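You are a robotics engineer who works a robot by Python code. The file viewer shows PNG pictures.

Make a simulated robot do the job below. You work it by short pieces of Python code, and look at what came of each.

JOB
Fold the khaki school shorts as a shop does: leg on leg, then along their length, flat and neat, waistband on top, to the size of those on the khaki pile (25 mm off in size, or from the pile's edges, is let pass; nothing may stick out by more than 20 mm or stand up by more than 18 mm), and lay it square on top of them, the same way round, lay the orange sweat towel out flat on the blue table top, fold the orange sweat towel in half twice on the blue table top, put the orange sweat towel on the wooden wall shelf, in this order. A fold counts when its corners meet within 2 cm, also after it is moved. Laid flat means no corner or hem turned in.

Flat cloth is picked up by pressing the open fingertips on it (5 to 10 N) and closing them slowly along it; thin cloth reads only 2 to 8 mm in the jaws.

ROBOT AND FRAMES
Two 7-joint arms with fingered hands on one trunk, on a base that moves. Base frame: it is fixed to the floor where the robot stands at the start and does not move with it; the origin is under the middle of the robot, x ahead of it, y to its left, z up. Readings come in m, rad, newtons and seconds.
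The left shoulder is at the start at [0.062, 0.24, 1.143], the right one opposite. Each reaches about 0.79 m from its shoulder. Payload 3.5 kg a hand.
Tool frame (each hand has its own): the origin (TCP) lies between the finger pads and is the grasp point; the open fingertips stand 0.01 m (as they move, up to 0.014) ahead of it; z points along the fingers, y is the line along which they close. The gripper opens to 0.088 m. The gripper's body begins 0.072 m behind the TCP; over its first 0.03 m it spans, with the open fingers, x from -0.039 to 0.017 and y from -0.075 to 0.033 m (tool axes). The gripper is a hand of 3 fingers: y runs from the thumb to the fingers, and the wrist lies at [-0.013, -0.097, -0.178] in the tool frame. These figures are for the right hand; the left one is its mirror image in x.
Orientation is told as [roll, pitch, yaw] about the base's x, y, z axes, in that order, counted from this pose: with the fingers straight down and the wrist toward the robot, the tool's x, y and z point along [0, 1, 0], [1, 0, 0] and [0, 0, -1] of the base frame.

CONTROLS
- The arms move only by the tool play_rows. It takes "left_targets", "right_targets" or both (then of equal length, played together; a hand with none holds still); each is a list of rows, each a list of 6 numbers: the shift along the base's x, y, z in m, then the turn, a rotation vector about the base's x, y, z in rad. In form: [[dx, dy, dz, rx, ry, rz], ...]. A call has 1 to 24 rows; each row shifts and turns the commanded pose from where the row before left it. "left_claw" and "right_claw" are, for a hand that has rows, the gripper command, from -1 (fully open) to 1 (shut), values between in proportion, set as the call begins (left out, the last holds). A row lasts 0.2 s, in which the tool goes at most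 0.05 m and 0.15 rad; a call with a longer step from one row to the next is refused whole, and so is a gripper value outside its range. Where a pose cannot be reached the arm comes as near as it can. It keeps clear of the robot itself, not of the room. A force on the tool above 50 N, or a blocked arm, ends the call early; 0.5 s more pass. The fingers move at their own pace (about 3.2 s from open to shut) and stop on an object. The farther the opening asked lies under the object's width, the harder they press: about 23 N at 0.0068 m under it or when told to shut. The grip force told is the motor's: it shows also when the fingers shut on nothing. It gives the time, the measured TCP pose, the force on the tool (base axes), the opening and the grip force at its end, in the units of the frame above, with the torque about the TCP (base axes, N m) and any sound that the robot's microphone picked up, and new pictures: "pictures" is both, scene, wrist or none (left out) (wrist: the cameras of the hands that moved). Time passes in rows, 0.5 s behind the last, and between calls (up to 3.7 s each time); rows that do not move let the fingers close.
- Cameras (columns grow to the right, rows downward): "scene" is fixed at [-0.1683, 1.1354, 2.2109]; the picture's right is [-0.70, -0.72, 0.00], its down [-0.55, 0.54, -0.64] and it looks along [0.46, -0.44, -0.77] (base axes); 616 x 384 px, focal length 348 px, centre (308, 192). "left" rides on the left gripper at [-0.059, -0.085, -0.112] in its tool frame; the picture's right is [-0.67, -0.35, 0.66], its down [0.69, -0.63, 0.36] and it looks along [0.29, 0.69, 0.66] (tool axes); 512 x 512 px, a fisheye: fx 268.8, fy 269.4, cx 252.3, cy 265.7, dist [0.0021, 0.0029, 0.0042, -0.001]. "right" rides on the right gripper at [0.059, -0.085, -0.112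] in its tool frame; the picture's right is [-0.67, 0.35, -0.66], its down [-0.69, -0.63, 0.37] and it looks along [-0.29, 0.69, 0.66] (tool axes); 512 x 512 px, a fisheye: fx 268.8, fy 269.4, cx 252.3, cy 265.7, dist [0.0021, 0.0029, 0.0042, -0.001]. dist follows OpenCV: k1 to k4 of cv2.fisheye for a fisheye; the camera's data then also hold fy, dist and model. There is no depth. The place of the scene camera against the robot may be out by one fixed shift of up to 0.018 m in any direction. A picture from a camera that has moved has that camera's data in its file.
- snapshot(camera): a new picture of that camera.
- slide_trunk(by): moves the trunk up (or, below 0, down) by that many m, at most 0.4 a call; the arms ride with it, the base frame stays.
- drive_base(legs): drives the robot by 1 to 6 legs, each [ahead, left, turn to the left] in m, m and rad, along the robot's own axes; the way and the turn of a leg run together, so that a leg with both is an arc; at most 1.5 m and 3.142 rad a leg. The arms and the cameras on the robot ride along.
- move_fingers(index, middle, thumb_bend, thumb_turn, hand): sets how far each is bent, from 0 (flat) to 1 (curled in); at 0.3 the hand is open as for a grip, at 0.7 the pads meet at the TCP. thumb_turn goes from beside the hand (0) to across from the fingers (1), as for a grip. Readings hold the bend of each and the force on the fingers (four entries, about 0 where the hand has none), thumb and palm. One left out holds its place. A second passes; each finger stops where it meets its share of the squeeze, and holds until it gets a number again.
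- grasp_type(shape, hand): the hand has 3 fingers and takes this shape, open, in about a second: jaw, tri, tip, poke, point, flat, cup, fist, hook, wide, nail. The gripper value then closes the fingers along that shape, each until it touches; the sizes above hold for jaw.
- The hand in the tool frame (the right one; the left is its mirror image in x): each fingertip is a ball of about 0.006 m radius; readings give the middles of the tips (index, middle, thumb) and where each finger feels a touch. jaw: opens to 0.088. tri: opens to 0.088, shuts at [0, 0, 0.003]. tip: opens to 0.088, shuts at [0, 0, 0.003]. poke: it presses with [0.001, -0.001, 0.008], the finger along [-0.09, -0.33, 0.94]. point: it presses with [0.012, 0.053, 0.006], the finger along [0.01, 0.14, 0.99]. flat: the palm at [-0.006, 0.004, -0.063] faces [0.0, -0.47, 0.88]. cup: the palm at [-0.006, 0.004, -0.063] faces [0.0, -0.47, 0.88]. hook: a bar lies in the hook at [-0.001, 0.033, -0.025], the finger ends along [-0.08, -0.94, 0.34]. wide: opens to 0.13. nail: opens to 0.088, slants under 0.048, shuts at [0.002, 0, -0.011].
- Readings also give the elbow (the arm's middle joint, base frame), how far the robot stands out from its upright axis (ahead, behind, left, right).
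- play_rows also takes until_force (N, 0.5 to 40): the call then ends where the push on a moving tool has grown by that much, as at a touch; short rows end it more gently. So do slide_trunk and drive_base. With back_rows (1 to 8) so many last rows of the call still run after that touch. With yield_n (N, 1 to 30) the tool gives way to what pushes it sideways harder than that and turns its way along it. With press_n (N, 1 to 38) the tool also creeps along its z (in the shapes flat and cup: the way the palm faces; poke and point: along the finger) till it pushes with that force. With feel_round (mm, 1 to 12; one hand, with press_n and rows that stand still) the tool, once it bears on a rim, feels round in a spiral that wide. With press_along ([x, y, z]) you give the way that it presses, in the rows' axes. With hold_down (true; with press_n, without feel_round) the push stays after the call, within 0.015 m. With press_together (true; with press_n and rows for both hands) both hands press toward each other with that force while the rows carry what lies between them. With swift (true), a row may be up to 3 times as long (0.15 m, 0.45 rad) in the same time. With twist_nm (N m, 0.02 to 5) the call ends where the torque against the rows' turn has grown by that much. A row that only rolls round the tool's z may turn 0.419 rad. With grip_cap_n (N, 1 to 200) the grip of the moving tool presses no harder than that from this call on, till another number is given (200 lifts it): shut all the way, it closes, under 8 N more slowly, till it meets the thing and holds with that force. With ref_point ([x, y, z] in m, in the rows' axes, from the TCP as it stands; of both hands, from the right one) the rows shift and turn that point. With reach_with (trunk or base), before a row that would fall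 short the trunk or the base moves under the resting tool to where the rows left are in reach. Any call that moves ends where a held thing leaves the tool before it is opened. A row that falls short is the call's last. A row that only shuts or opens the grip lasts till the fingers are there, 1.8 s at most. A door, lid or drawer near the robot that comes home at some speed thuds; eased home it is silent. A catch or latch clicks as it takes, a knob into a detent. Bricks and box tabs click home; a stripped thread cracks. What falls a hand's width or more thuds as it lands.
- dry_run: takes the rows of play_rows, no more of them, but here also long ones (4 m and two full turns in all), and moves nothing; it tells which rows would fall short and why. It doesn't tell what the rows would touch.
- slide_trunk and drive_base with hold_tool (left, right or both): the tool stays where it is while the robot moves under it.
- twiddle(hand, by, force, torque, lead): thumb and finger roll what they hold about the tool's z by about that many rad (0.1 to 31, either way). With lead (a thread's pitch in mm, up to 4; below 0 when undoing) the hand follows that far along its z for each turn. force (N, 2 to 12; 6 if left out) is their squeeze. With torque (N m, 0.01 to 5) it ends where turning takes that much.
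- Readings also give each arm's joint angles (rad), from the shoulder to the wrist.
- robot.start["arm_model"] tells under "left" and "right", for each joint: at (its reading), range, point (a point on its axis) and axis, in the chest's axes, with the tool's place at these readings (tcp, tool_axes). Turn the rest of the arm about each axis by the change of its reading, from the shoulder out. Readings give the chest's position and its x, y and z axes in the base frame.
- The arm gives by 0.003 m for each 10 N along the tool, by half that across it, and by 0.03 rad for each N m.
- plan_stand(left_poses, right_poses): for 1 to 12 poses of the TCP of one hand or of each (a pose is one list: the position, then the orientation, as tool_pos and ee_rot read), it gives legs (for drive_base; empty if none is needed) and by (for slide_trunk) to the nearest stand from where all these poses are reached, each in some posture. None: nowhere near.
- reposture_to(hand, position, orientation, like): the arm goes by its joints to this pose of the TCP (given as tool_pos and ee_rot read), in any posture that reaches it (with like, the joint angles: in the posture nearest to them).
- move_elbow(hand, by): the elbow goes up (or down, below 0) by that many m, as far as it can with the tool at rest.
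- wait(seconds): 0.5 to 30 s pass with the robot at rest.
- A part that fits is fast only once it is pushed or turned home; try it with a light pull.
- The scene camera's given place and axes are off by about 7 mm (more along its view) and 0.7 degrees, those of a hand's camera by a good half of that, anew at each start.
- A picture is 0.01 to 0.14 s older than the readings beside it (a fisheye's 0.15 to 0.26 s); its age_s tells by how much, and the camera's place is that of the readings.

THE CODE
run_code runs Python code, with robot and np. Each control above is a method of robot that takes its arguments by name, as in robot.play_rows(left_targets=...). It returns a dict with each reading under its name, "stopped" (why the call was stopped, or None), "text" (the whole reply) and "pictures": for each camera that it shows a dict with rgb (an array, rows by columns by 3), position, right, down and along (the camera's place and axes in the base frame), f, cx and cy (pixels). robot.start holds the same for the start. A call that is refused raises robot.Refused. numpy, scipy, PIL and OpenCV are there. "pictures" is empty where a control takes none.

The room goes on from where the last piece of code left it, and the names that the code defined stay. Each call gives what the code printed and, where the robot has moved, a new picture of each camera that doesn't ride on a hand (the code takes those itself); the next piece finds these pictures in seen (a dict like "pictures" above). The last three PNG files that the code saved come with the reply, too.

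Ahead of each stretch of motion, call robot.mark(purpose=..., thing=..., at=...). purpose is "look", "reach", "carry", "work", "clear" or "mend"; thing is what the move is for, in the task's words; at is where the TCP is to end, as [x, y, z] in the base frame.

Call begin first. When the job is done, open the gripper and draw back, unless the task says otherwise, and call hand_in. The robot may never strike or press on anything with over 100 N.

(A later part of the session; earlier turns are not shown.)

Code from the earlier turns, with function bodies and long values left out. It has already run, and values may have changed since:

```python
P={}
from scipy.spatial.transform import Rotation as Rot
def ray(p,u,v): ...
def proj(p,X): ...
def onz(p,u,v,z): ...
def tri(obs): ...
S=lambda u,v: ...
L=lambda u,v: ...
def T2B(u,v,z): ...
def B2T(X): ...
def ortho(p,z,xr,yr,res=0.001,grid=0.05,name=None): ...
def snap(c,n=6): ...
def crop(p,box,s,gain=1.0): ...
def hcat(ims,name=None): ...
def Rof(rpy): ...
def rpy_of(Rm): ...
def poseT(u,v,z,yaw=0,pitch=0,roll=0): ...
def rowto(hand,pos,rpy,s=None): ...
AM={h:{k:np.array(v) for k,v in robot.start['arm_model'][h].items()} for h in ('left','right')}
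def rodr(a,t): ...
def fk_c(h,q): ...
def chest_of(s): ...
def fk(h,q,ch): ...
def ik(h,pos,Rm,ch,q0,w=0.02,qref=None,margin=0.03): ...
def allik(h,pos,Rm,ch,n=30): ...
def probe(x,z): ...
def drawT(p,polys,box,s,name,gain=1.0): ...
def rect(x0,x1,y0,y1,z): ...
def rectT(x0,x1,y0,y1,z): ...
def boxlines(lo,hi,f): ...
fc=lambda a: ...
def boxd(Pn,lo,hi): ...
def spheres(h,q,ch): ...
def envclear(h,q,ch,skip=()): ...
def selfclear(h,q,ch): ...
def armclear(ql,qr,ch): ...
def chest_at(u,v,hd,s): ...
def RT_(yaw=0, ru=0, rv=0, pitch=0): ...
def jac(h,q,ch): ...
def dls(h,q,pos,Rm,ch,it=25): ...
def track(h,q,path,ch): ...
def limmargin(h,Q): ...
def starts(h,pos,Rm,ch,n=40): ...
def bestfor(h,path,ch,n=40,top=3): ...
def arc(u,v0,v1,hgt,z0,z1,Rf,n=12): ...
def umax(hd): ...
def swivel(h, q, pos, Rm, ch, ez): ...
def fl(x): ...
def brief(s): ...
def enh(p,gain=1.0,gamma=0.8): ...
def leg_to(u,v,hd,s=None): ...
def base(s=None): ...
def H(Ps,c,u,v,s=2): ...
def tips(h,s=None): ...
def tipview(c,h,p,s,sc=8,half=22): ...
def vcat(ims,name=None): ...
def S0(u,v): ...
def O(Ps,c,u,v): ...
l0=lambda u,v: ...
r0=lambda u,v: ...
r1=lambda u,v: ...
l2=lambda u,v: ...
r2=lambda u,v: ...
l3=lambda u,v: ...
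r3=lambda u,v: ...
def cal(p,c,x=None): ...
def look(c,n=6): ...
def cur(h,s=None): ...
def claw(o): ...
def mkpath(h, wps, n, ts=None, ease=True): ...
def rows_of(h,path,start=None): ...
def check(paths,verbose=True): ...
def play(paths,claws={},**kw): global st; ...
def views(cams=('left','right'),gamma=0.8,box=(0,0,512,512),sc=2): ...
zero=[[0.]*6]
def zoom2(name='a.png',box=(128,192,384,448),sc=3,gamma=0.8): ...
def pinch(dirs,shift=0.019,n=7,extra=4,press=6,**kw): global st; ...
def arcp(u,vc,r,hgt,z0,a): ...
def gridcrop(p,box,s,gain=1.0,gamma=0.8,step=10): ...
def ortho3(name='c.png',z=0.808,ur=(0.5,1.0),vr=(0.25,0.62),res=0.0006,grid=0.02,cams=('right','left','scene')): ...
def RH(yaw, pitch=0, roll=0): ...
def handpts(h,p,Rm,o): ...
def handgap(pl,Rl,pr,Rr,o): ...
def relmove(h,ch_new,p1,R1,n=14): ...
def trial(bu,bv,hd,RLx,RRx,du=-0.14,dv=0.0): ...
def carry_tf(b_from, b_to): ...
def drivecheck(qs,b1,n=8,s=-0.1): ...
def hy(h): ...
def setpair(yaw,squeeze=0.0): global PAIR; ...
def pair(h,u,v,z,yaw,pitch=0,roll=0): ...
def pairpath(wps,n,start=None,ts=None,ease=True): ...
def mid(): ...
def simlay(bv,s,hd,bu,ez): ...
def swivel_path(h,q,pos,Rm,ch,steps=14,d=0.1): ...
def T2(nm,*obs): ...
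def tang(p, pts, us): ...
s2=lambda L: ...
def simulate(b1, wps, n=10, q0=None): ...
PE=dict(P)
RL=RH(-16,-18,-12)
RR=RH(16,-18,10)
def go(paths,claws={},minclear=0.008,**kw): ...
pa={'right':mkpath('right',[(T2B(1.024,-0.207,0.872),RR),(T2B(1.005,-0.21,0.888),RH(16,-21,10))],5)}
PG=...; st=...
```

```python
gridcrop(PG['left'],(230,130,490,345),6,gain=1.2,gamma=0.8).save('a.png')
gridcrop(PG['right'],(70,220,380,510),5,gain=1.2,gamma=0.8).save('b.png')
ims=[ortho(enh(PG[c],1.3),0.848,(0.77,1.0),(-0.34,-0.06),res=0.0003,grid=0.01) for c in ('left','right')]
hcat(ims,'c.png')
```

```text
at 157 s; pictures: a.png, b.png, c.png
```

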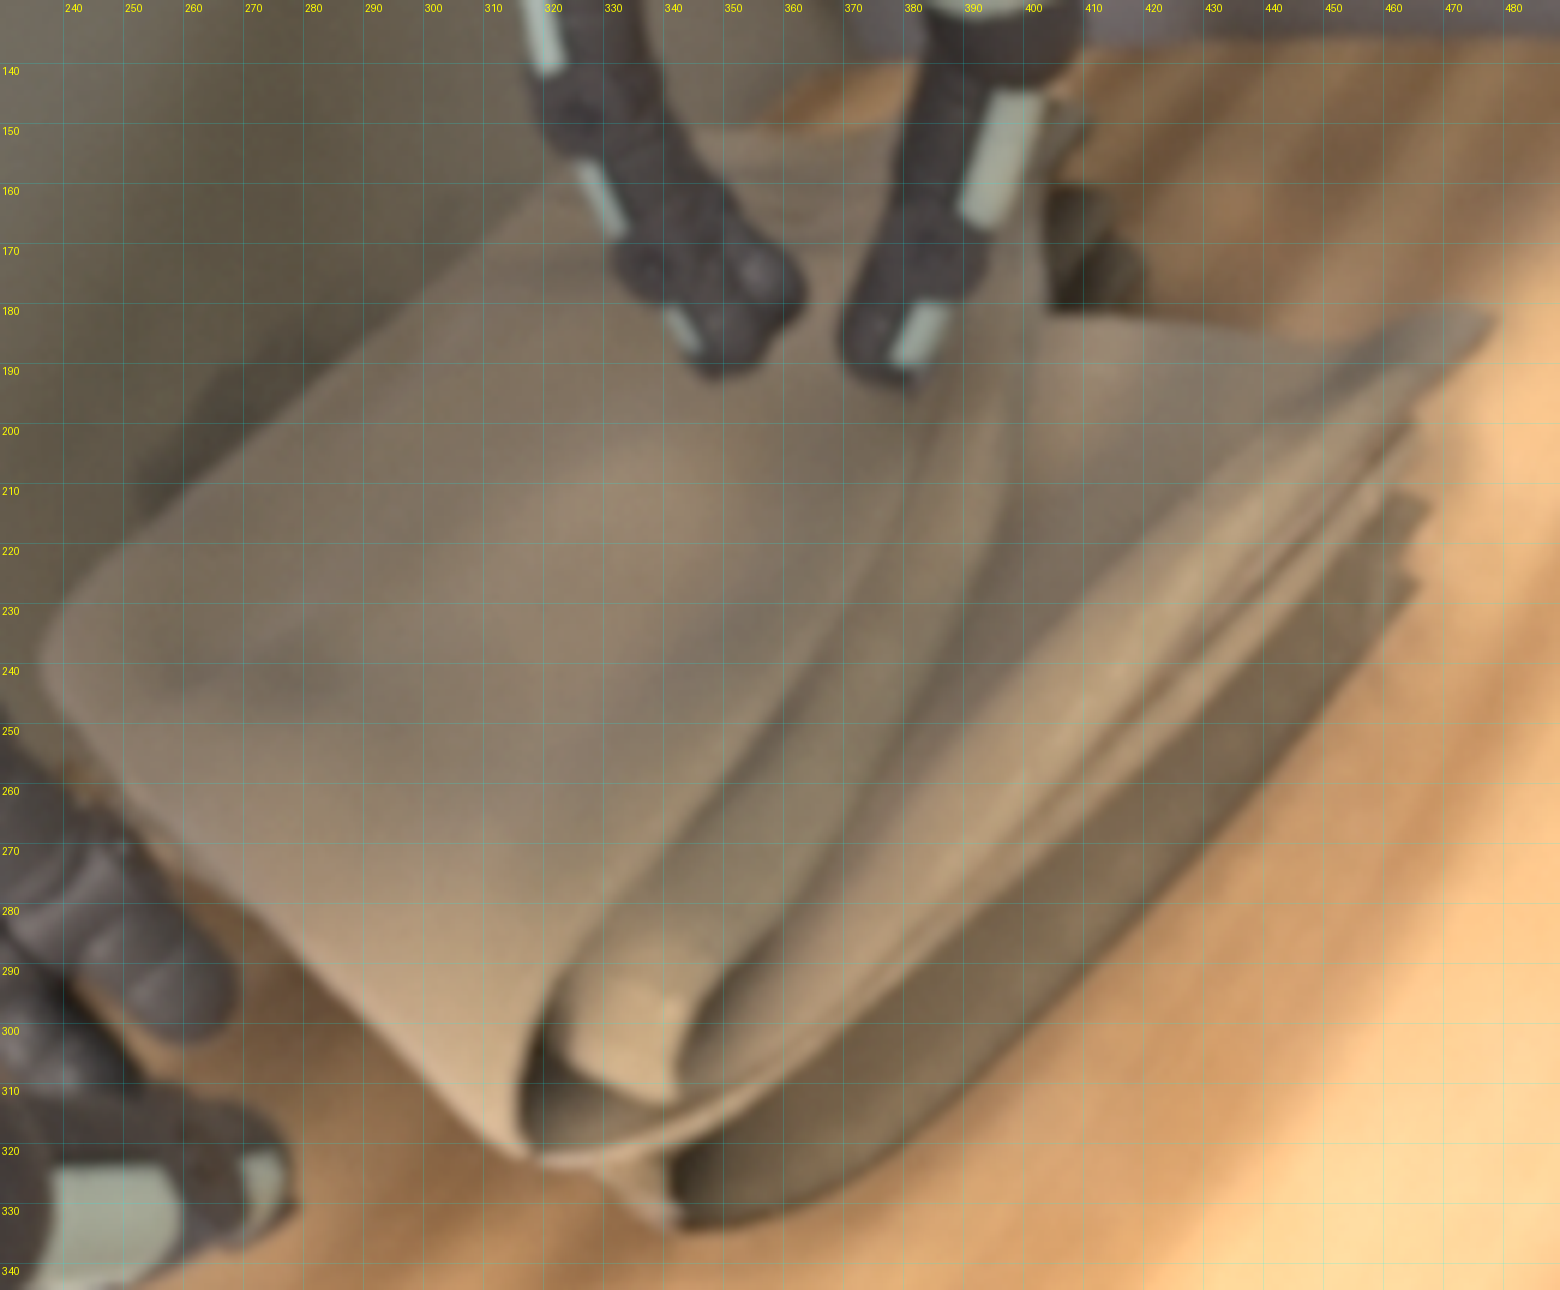

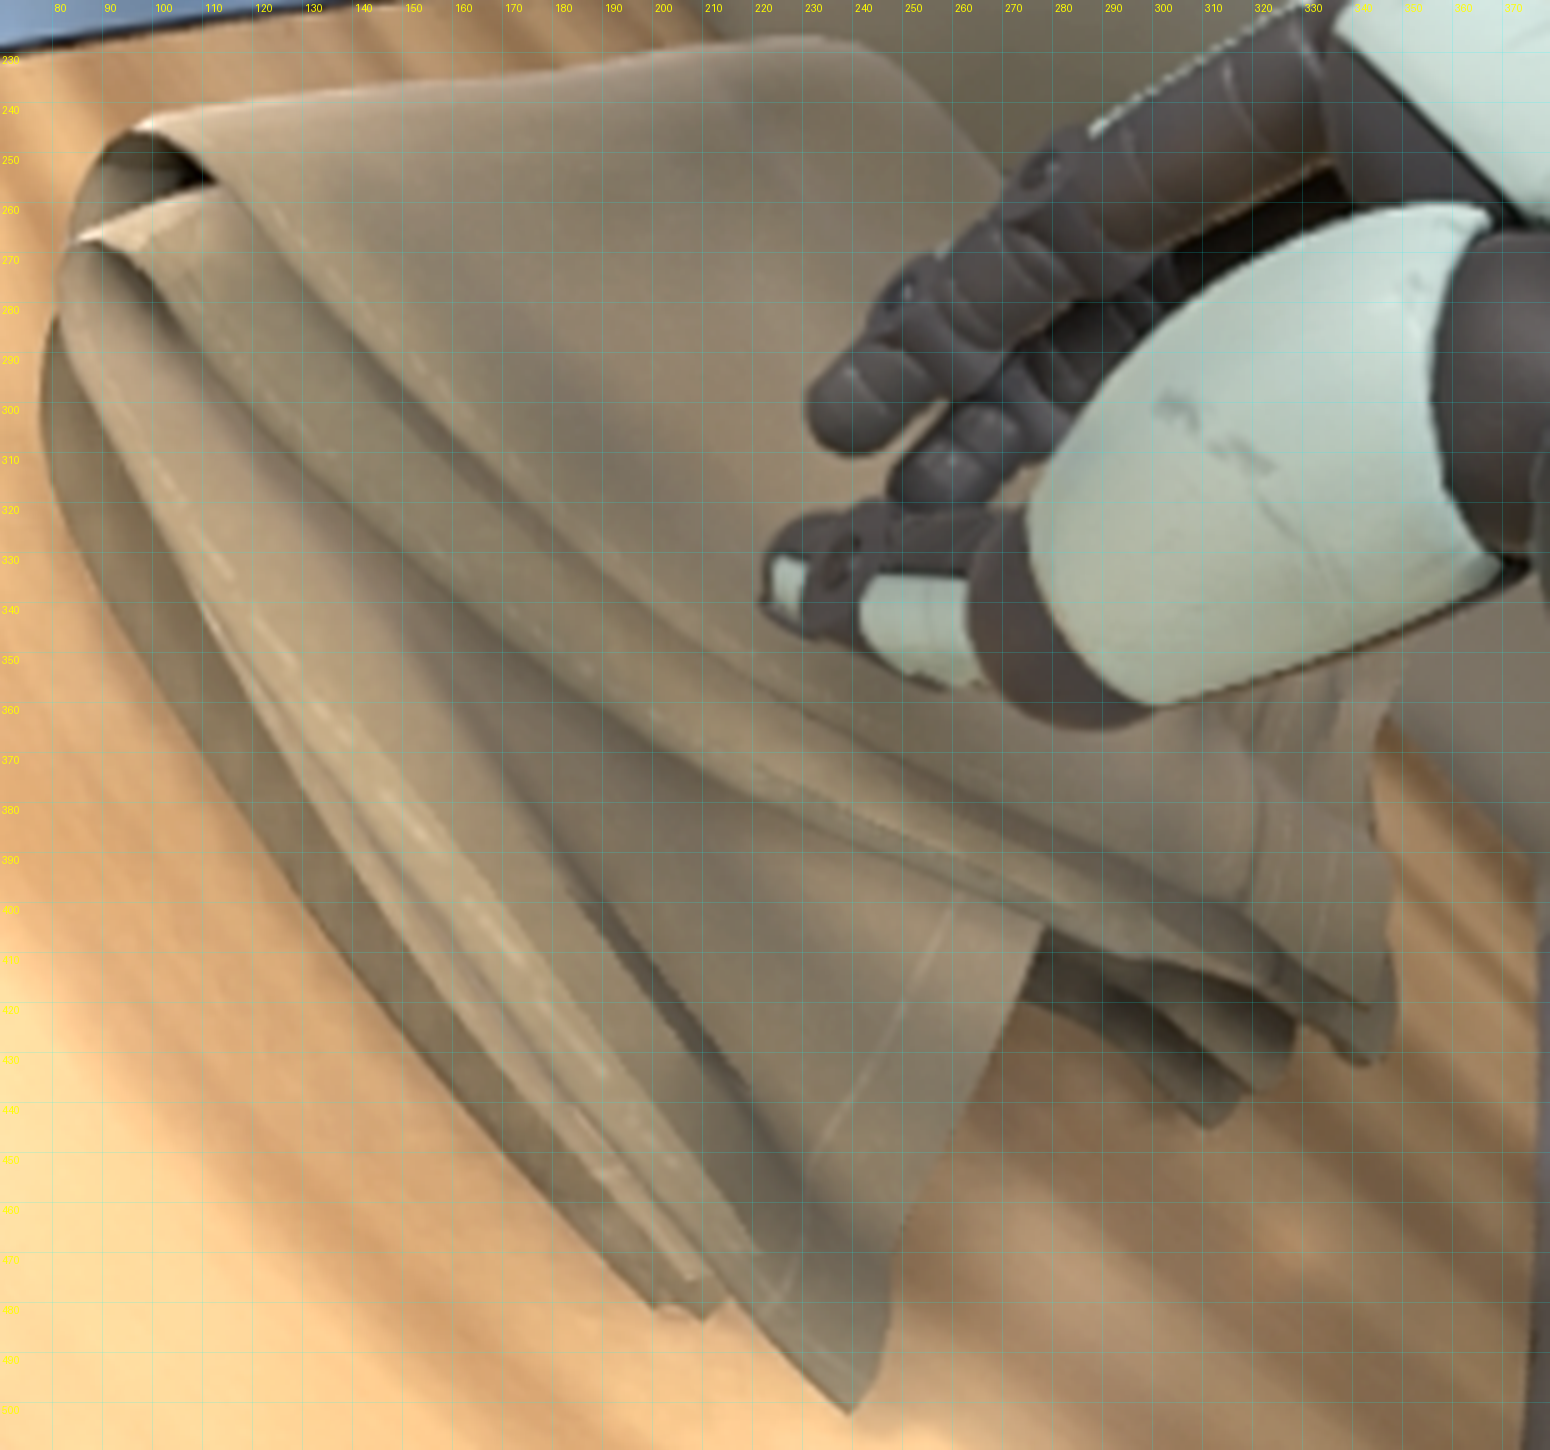

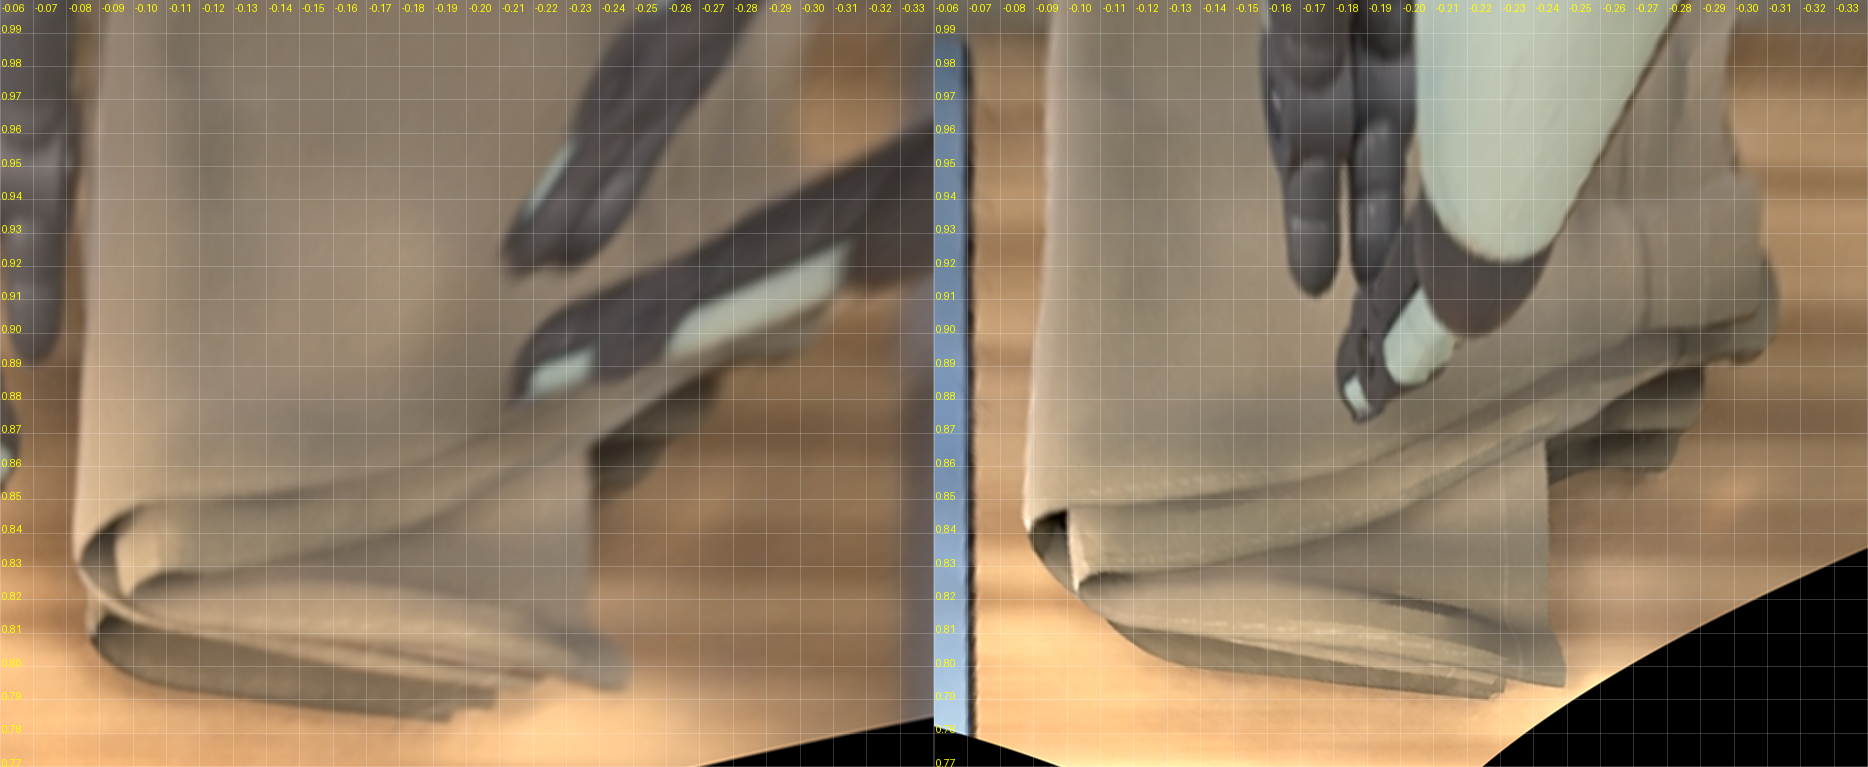

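```python
T2('hem corner',(PG['left'],479,182),(PG['right'],239,502))
T2('pile hem corner top',(PG['left'],468,214),(PG['right'],210,483.5))
T2('wb top corner',(PG['right'],345,421),(PE['right'],205,400))
T2('wb low corner',(PG['right'],343,433),(PE['right'],217,411),(PG['left'],411,150))
P['scene']=look('scene',24)
gridcrop(P['scene'],(150,225,255,320),12,gain=1.1).save('a.png')
ortho(enh(P['scene'],1.1),0.805,(0.72,1.14),(0.52,0.94),res=0.0004,grid=0.02,name='b.png');
```

```text
hem corner [ 0.794 -0.249  0.847] [0.0003 0.0003]
pile hem corner top [ 0.808 -0.244  0.816] [0. 0.]
wb top corner [ 0.905 -0.307  0.85 ] [0.0005 0.0005]
wb low corner [ 0.915 -0.325  0.833] [0.0007 0.0008 0.0007]
at 157 s; pictures: a.png, b.png
```

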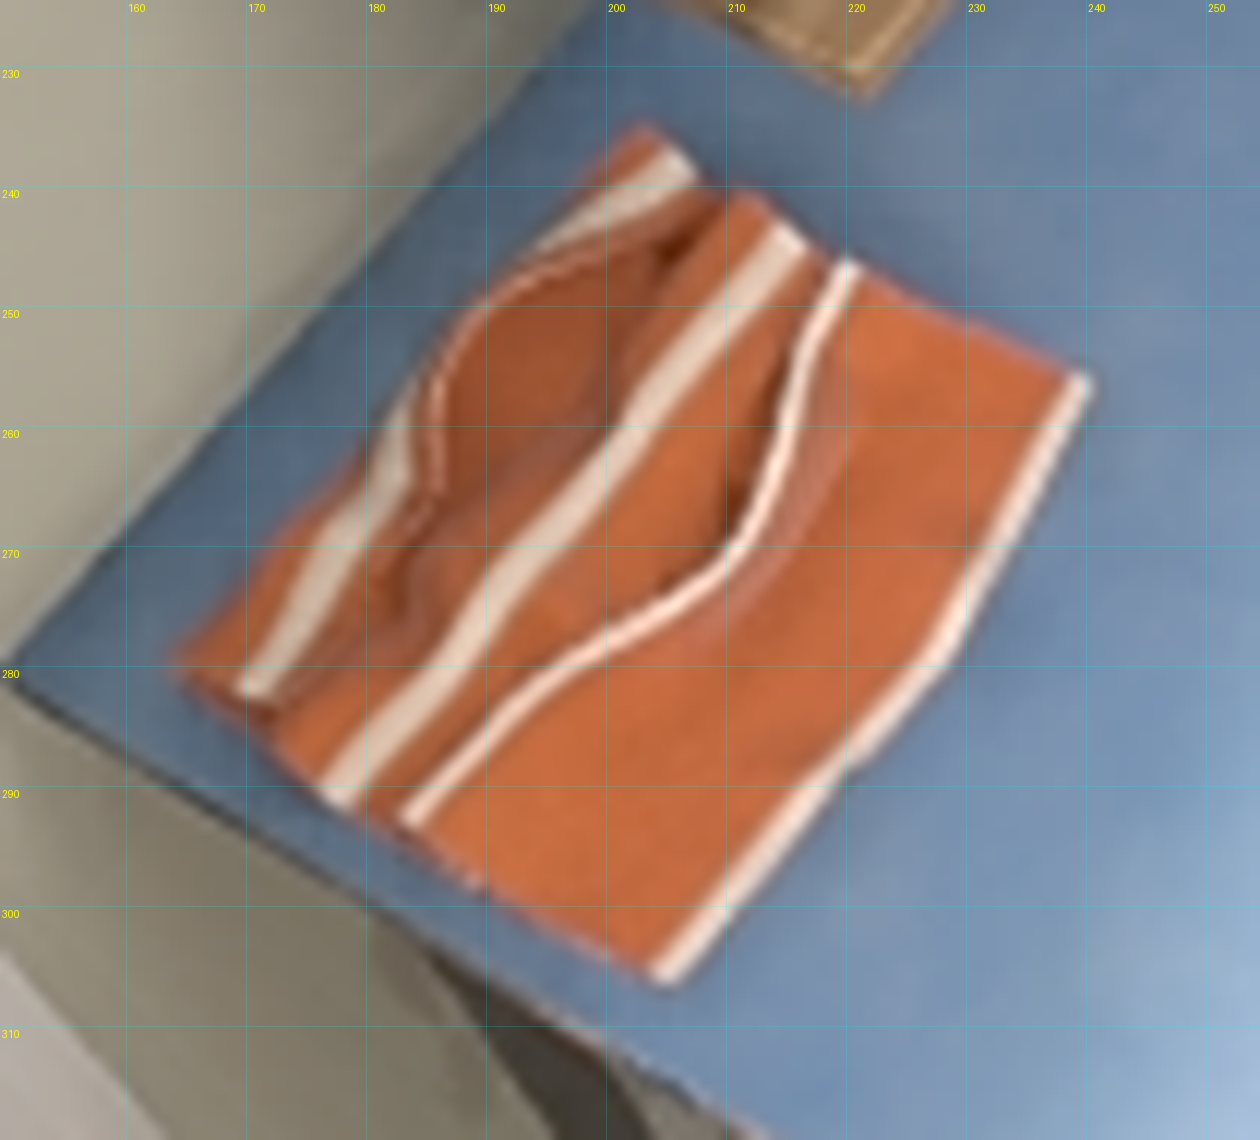

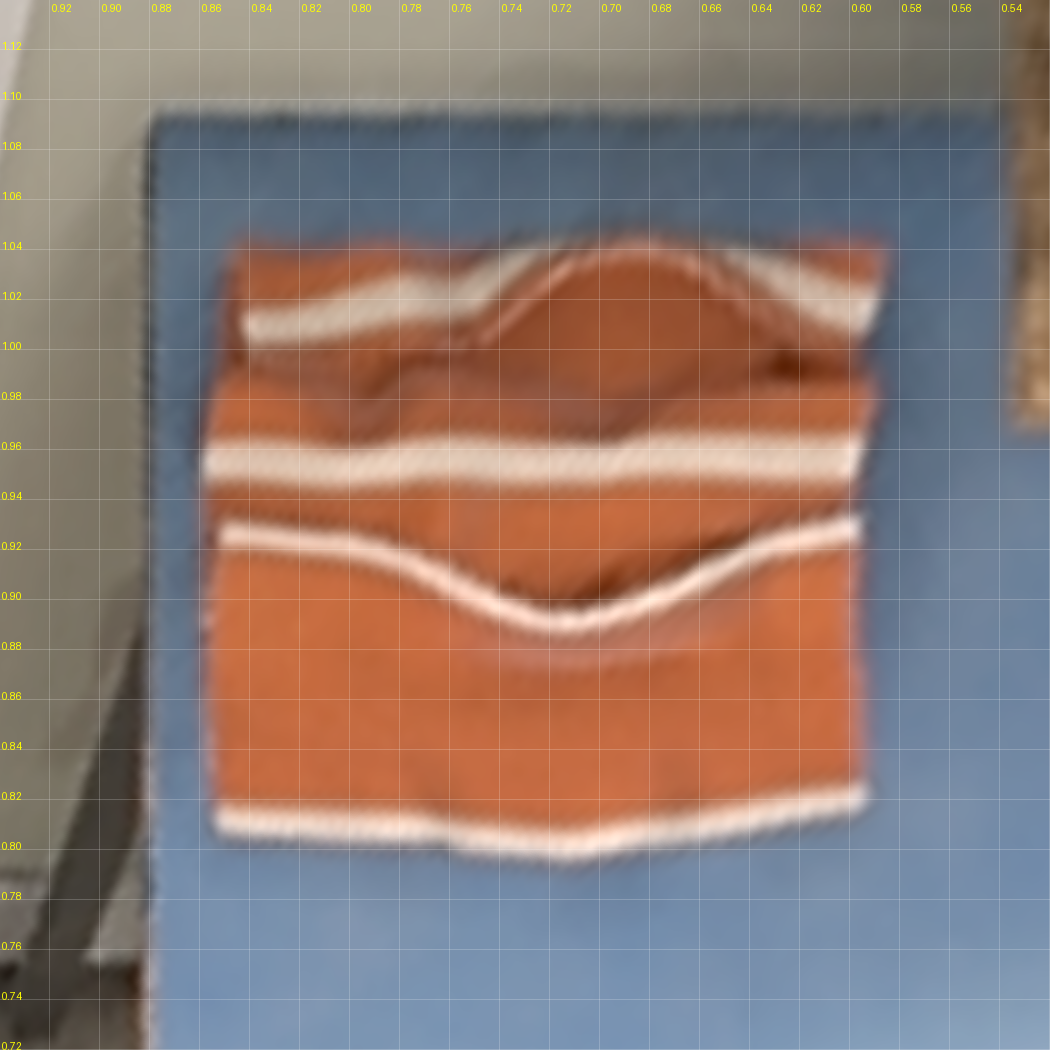

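```python
b0=base()
pa={'left':mkpath('left',[(T2B(0.735,b0[1]+0.112,0.895),RH(-6,-12,0))],9),
    'right':mkpath('right',[(T2B(0.80,-0.21,0.897),RH(12,-18,6)),(T2B(0.735,b0[1]-0.112,0.895),RH(6,-12,0))],9)}
robot.mark(purpose='reach',thing='orange sweat towel',at=fl(T2B(0.82,0.84,0.81)))
if go(pa,{'left':0.045,'right':0.045}):
    b1=(0.075,0.36,0)
    drivecheck({h:np.array(st[h+'_joint angles']) for h in('left','right')},(0.075,0.73,0),n=6)
    st=robot.drive_base(legs=[leg_to(*b1)]); brief(st); print(base())
    views(); PH={c:look(c,12) for c in('left','right')}
```

```text
left ikerr 0.0003 (0.061, 'wrist-shelf') (0.181, 'upper-trunk') lim 0.78 maxstep 0.014 0.044 qend [ 1.43  0.87 -0.87  1.73  1.17 -1.58  1.47] elbow [0.454 0.23  0.985]
right ikerr 0.0003 (0.053, 'wrist-shelf') (0.115, 'upper-trunk') lim 0.55 maxstep 0.021 0.051 qend [ 1.12  0.15 -0.04  1.7   0.71 -2.01  0.91] elbow [ 0.424 -0.37   0.844]
arms (0.065, 'Lcam-Rcam')
dry: ['every row is in reach']
t 159.6 stopped None
left T [ 0.7344 -0.0322  0.8956] rot [-0.003, -0.216, 0.195] F [-0.2, 0.0, 1.6] open 0.0432 grip 0.1 ff [0.0, 0.0, 0.1, 0.1, 0.0, 0.0] q [1.429, 0.867, -0.859, 1.742, 1.162, -1.585, 1.466] (0.124, 'hand-shelf')
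right T [ 0.734  -0.2571  0.896 ] rot [0.0, -0.213, 0.408] F [-0.1, 1.9, 1.7] open 0.0432 grip 0.0 ff [0.1, 0.1, 0.0, 0.0, 0.0, 0.0] q [1.126, 0.211, -0.094, 1.714, 0.773, -2.014, 0.974] (0.115, 'fing-pile')
  >> left joints allow a turn about the tool's z of: [2.269, -1.047]
  >> right joints allow a turn about the tool's z of: [1.396, -2.269]
[ 0.067 -0.144 -0.04 ] [((0.124, 'hand-shelf'), array([ 0.733, -0.034,  0.898])), ((0.115, 'fing-pile'), array([ 0.733, -0.259,  0.899]))]
[ 0.069  0.031 -0.032] [((0.123, 'hand-shelf'), array([0.734, 0.141, 0.898])), ((0.115, 'fing-pile'), array([ 0.734, -0.084,  0.899]))]
[ 0.07   0.205 -0.024] [((0.122, 'hand-shelf'), array([0.736, 0.316, 0.898])), ((0.001, 'fore-table'), array([0.736, 0.091, 0.899]))]
[ 0.072  0.38  -0.016] [((0.12, 'hand-shelf'), array([0.737, 0.491, 0.898])), ((-0.003, 'fore-table'), array([0.738, 0.266, 0.899]))]
[ 0.073  0.555 -0.008] [((0.12, 'hand-shelf'), array([0.739, 0.666, 0.898])), ((-0.004, 'fore-table'), array([0.739, 0.441, 0.899]))]
[ 0.075  0.73  -0.001] [((0.145, 'hand-table'), array([0.741, 0.841, 0.898])), ((-0.005, 'fore-table'), array([0.741, 0.616, 0.899]))]
t 163.0 stopped None
left T [0.742  0.4741 0.8954] rot [-0.005, -0.215, 0.199] F [-0.6, 0.7, 1.5] open 0.0432 grip 0.1 ff [0.0, 0.1, 0.1, 0.1, 0.1, 0.0] q [1.429, 0.867, -0.857, 1.74, 1.164, -1.585, 1.466] (0.118, 'hand-shelf')
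right T [0.7426 0.2498 0.8957] rot [0.0, -0.211, 0.412] F [0.2, -0.4, 0.0] open 0.0432 grip 0.1 ff [0.1, 0.1, 0.0, 0.0, 0.0, 0.1] q [1.126, 0.209, -0.094, 1.712, 0.773, -2.014, 0.974] (-0.006, 'fore-table')
(np.float64(0.0778), np.float64(0.3613), np.float64(0.25))
at 163 s; pictures: scene, a.png, b.png
```

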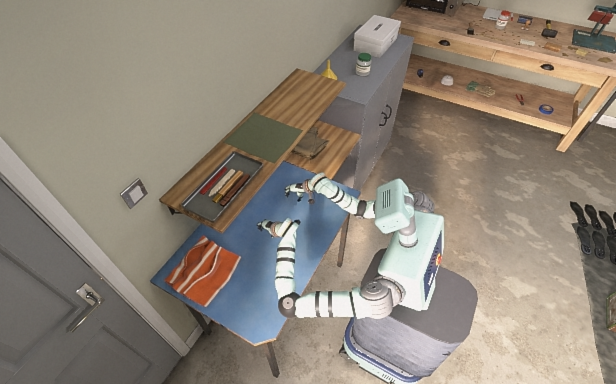

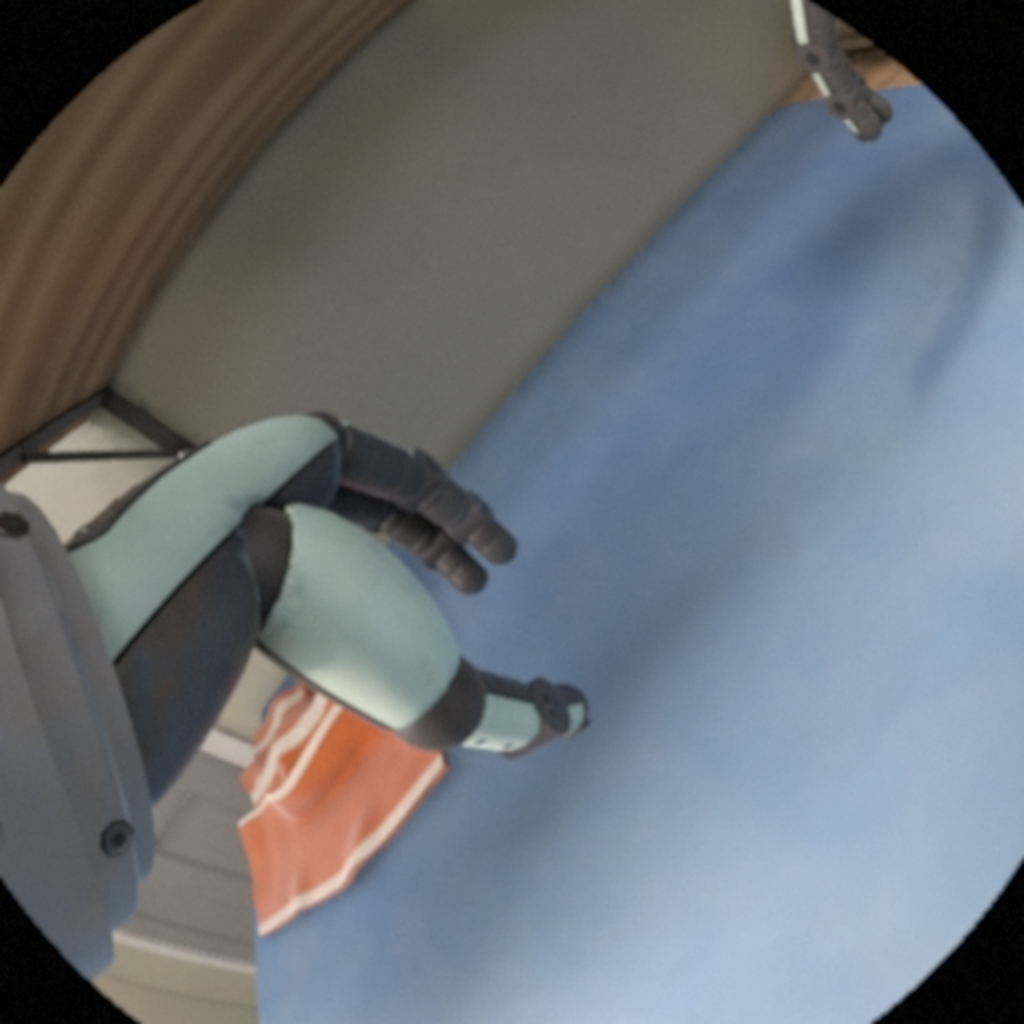

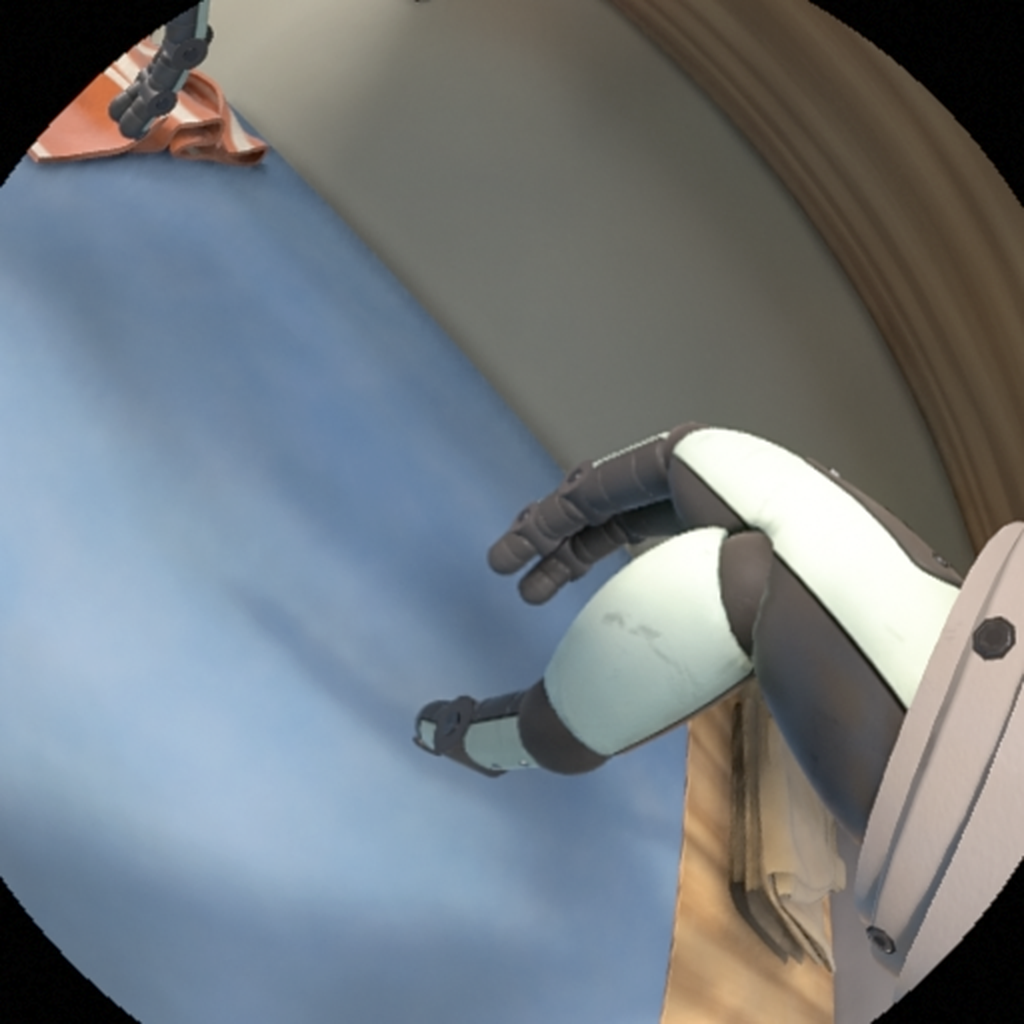

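```python
PH['right']=look('right',30); PH['left']=look('left',30)
gridcrop(PH['right'],(10,10,145,95),13,gain=1.0,gamma=1.0).save('a.png')
gridcrop(PH['left'],(110,330,235,475),8,gain=1.0,gamma=1.0).save('b.png')
gridcrop(PH['right'],(350,335,440,495),7,gain=1.0,gamma=1.1).save('c.png')
print(np.round(B2T(st['right_elbow']),3),np.round(B2T(st['left_elbow']),3))
```

```text
[0.432 0.119 0.85 ] [0.456 0.735 0.986]
at 163 s; pictures: a.png, b.png, c.png
```

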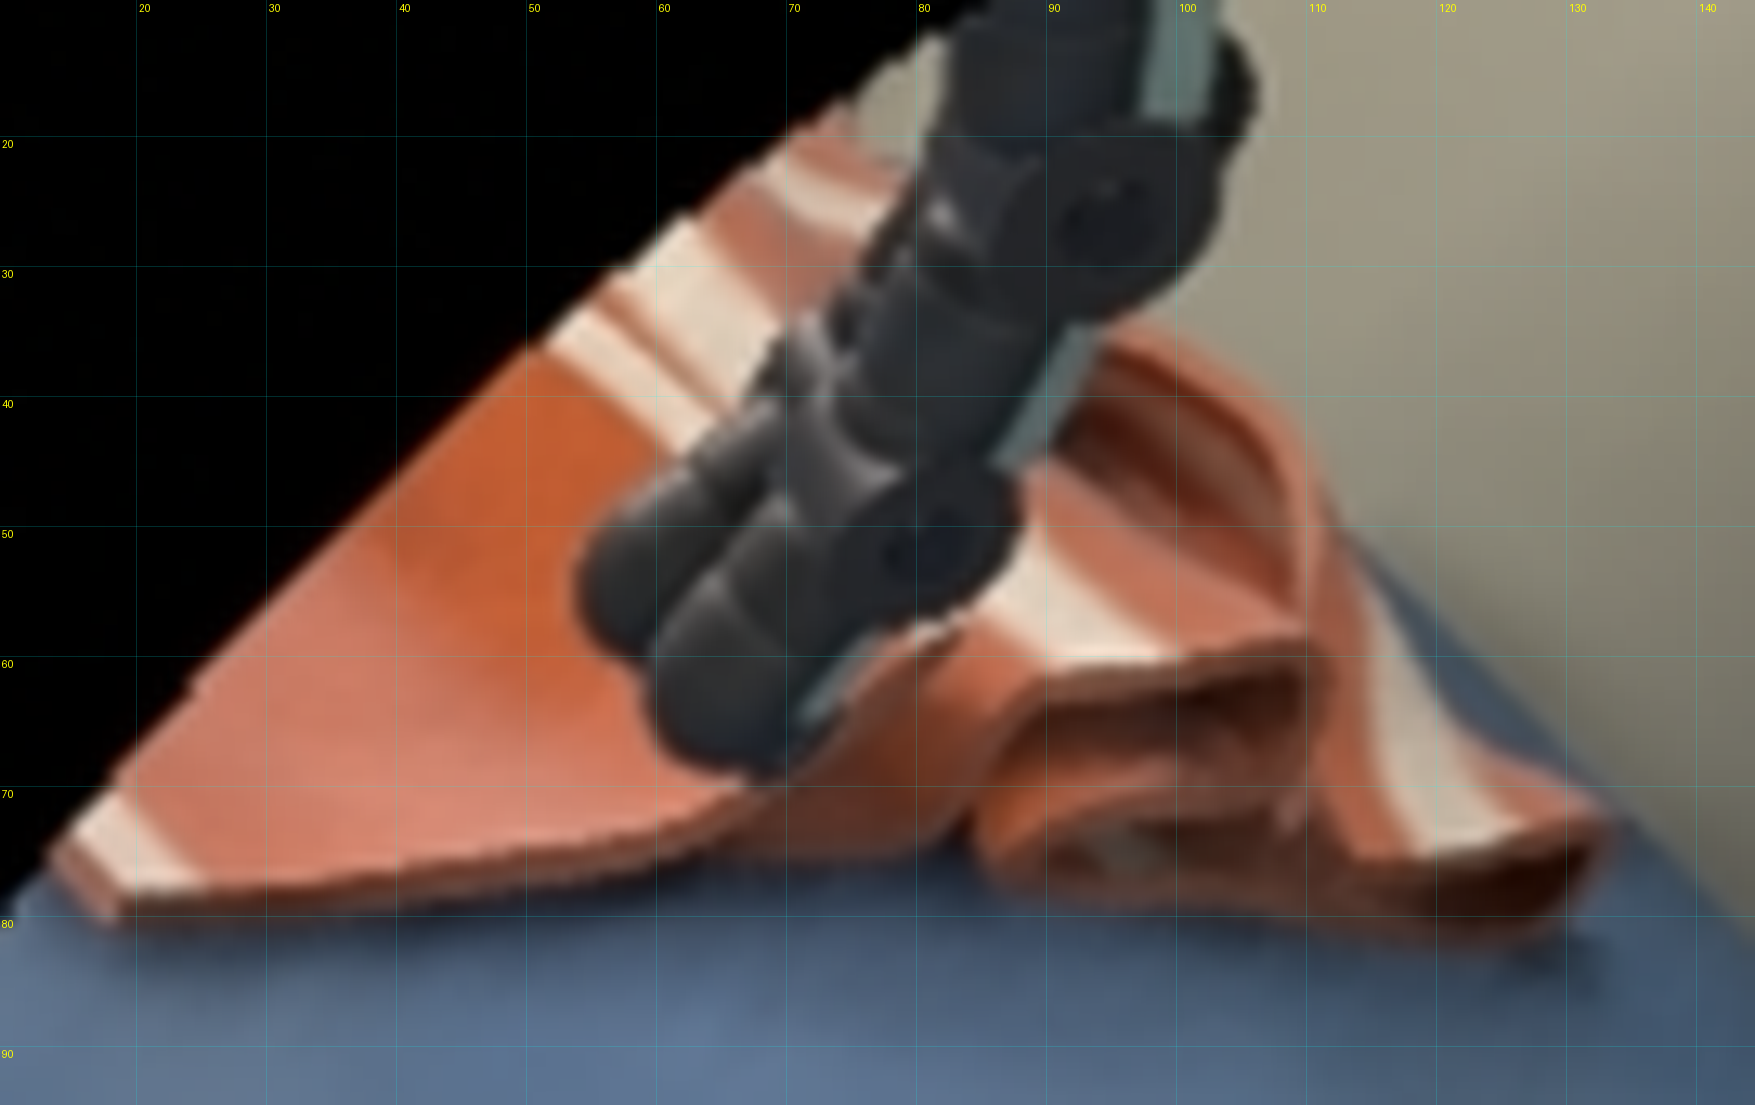

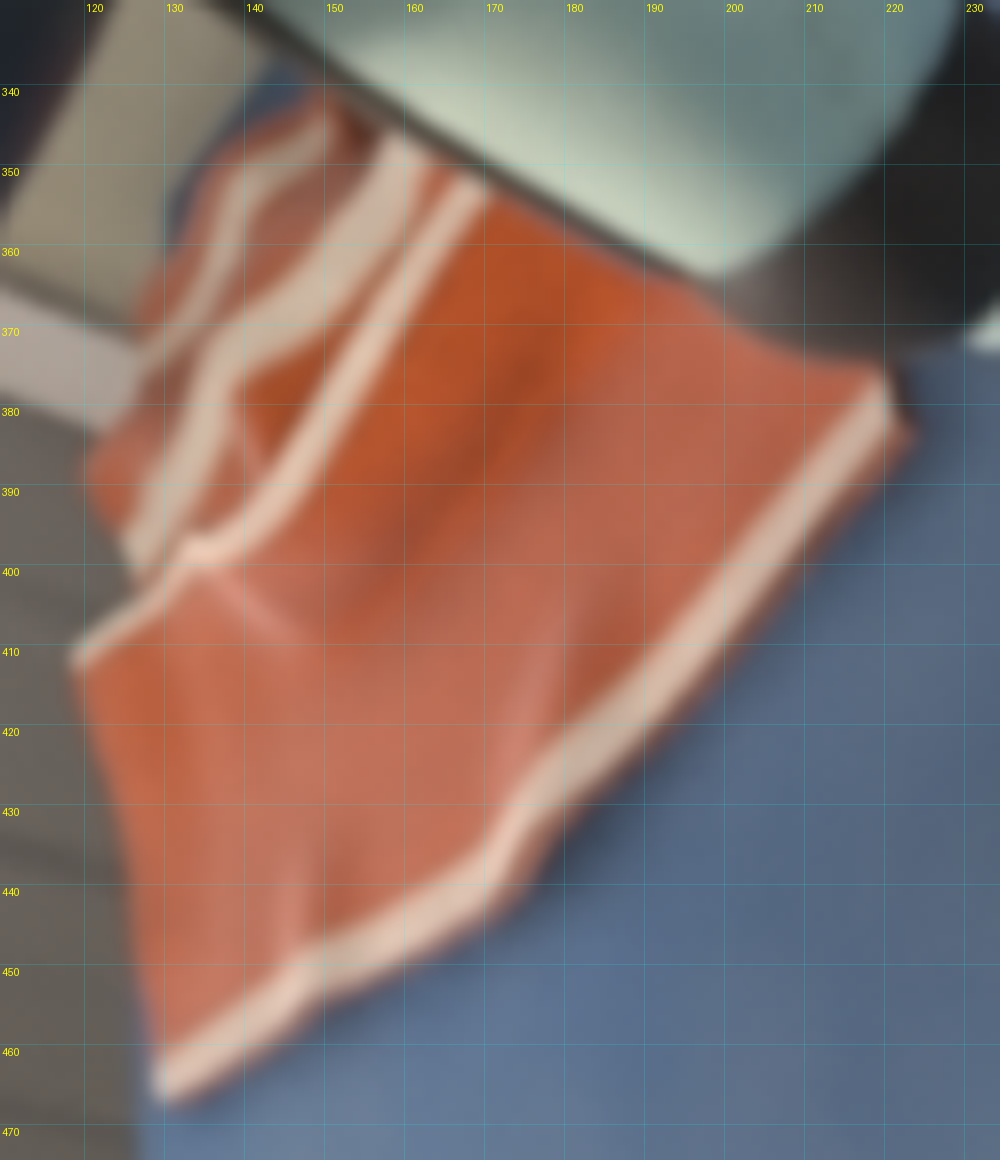

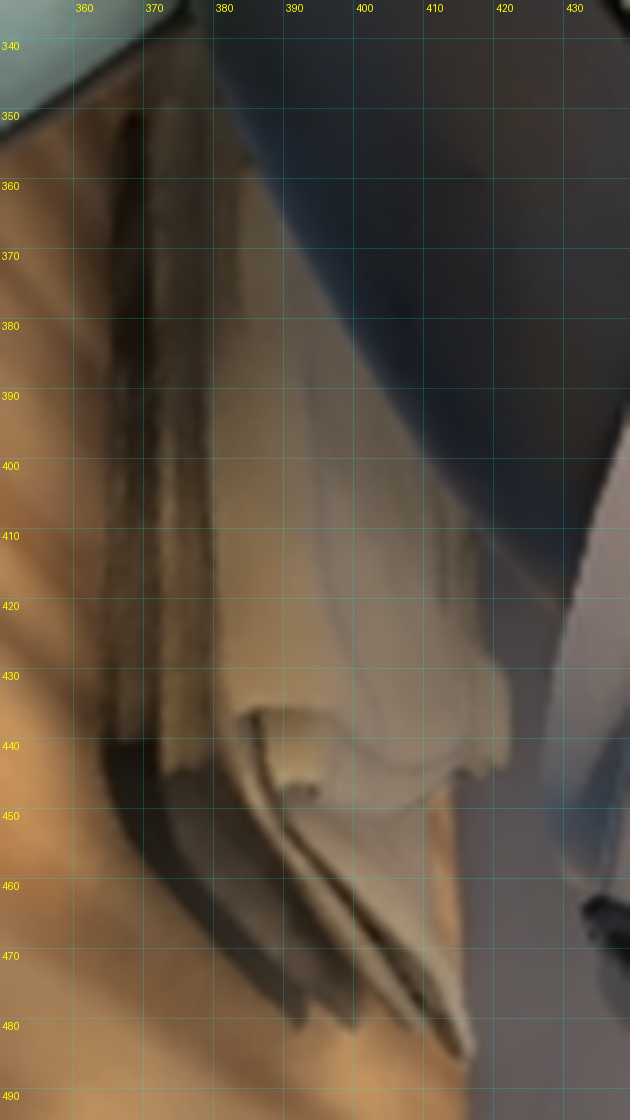

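```python
ch=chest_of(st); qr=np.array(st['right_joint angles'])
q2=swivel('right',qr,*fk('right',qr,ch)[:2],ch,0.985); print(np.round(q2,2),np.round(B2T(fk('right',q2,ch)[2][3]),3),envclear('right',q2,ch))
q0={'left':np.array(st['left_joint angles']),'right':q2}
print(np.round(AM['right']['range'],2).tolist())
for bu in (0.08,0.12):
  for pt in (-35,-55):
    print('base',bu,'pitch',pt)
    w={h:[(T2B(0.815,v,0.81),RH(y,0,0)),(T2B(0.70,v,0.97),RH(y,pt*0.4,0)),(T2B(0.64,v,1.31),RH(y,pt,0))] for h,v,y in (('left',0.833,-4),('right',0.617,4))}
    simulate((bu,0.725,0),w,q0=q0)
```

```text
[ 1.44  0.85 -0.87  1.73  1.16 -1.6   1.47] [ 0.463 -0.016  0.985] (0.117, 'hand-shelf')
[[-1.15, 2.97], [-0.4, 2.57], [-2.57, 2.57], [0.03, 2.51], [-2.86, 2.86], [-2.86, 2.86], [-3.0, 3.0]]
base 0.08 pitch -35
left start [0.743 0.833 0.898] ikerr 0.0004 (0.059, 'hand-table') (0.059, 'wrist-trunk') lim 0.51 qend [ 2.2   0.95 -0.67  1.64  1.69 -2.17  1.62] elbow [0.442 1.061 1.198]
right start [0.743 0.609 0.898] ikerr 0.0004 (0.059, 'hand-table') (0.056, 'wrist-trunk') lim 0.53 qend [ 2.21  0.91 -0.67  1.62  1.68 -2.17  1.63] elbow [0.443 0.387 1.199]
arms (0.055, 'Lcam-Rcam')
base 0.08 pitch -55
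left start [0.743 0.833 0.898] ikerr 0.0004 (0.059, 'hand-table') (0.035, 'wrist-trunk') lim 0.36 qend [ 2.02  0.99 -0.59  1.93  1.26 -1.98  1.61] elbow [0.452 1.085 1.154]
right start [0.743 0.609 0.898] ikerr 0.0004 (0.059, 'hand-table') (0.031, 'wrist-trunk') lim 0.38 qend [ 2.03  0.95 -0.6   1.91  1.24 -2.    1.62] elbow [0.455 0.364 1.156]
arms (0.055, 'Lcam-Rcam')
base 0.12 pitch -35
left start [0.783 0.833 0.898] ikerr 0.0004 (0.059, 'hand-table') (0.029, 'wrist-trunk') lim 0.37 qend [ 2.25  1.   -0.68  1.75  1.84 -2.28  1.78] elbow [0.469 1.073 1.209]
right start [0.783 0.609 0.898] ikerr 0.0004 (0.059, 'hand-table') (0.025, 'wrist-trunk') lim 0.38 qend [ 2.26  0.97 -0.69  1.73  1.83 -2.29  1.79] elbow [0.471 0.376 1.211]
arms (0.055, 'Lcam-Rcam')
base 0.12 pitch -55
left start [0.783 0.833 0.898] ikerr 0.0004 (0.059, 'hand-table') (0.01, 'wrist-trunk') lim 0.22 qend [ 2.06  1.02 -0.57  2.03  1.41 -2.15  1.75] elbow [0.485 1.089 1.166]
right start [0.783 0.609 0.898] ikerr 0.0004 (0.059, 'hand-table') (0.005, 'wrist-trunk') lim 0.24 qend [ 2.07  0.98 -0.58  2.02  1.4  -2.16  1.77] elbow [0.488 0.36  1.167]
arms (0.055, 'Lcam-Rcam')
at 163 s; pictures: none, as the robot has not moved
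```

```python
st=robot.move_elbow(hand='right',by=0.13); brief(st); print(np.round(B2T(st['right_elbow']),3))
def drive(b1,minclear=0.008,**kw):
    global st
    b0=base(); lg=leg_to(*b1); worst=(9,'')
    for t in np.linspace(0,1,12):
        th=lg[2]*t; k=t if abs(lg[2])<1e-4 else np.sin(th/2)/(lg[2]/2)
        d=Rot.from_euler('z',np.radians(b0[2])+th/2).apply([lg[0]*k,lg[1]*k,0])
        bt=(b0[0]+d[0],b0[1]+d[1],b0[2]+np.degrees(th)); c=carry_tf(b0,bt)(*chest_of(st))
        for h in ('left','right'): worst=min(worst,envclear(h,np.array(st[h+'_joint angles']),c))
    print('drive clear',worst)
    if worst[0]<minclear: print('NOT DRIVEN'); return False
    st=robot.drive_base(legs=[lg],**kw); brief(st); print(base()); return st['stopped'] is None
if drive((0.085,0.725,0)):
    views(); PI={c:look(c,12) for c in('left','right')}
    ortho3('c.png',z=0.805,ur=(0.74,1.08),vr=(0.55,0.90),res=0.00055,grid=0.02)
```

```text
t 164.4 stopped None
left T [0.742  0.4731 0.8956] rot [-0.004, -0.215, 0.199] F [-0.7, -0.7, 1.3] open 0.0432 grip 0.1 ff [0.0, 0.0, 0.0, 0.0, 0.0, 0.0] q [1.428, 0.866, -0.859, 1.738, 1.161, -1.583, 1.464] (0.117, 'hand-shelf')
right T [0.7422 0.2488 0.8961] rot [0.0, -0.213, 0.412] F [-0.5, 1.1, 0.4] open 0.0432 grip 0.0 ff [0.0, 0.0, 0.0, 0.0, 0.1, 0.0] q [1.412, 0.829, -0.822, 1.73, 1.154, -1.623, 1.459] (0.117, 'hand-shelf')
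[ 0.458 -0.013  0.978]
drive clear (0.112, 'hand-shelf')
t 167.1 stopped None
left T [0.7495 0.8381 0.8956] rot [-0.005, -0.215, 0.199] F [1.3, 0.0, 0.9] open 0.0432 grip 0.1 ff [0.1, 0.1, 0.1, 0.0, 0.0, 0.1] q [1.428, 0.867, -0.859, 1.74, 1.161, -1.583, 1.464] (0.146, 'hand-table')
right T [0.7497 0.6137 0.8955] rot [0.0, -0.211, 0.412] F [0.0, 1.1, -0.2] open 0.0432 grip 0.1 ff [0.1, 0.0, 0.0, 0.0, 0.0, 0.0] q [1.41, 0.829, -0.82, 1.73, 1.152, -1.623, 1.456] (0.111, 'hand-shelf')
(np.float64(0.0831), np.float64(0.7232), np.float64(0.08))
at 167 s; pictures: scene, a.png, b.png, c.png
```

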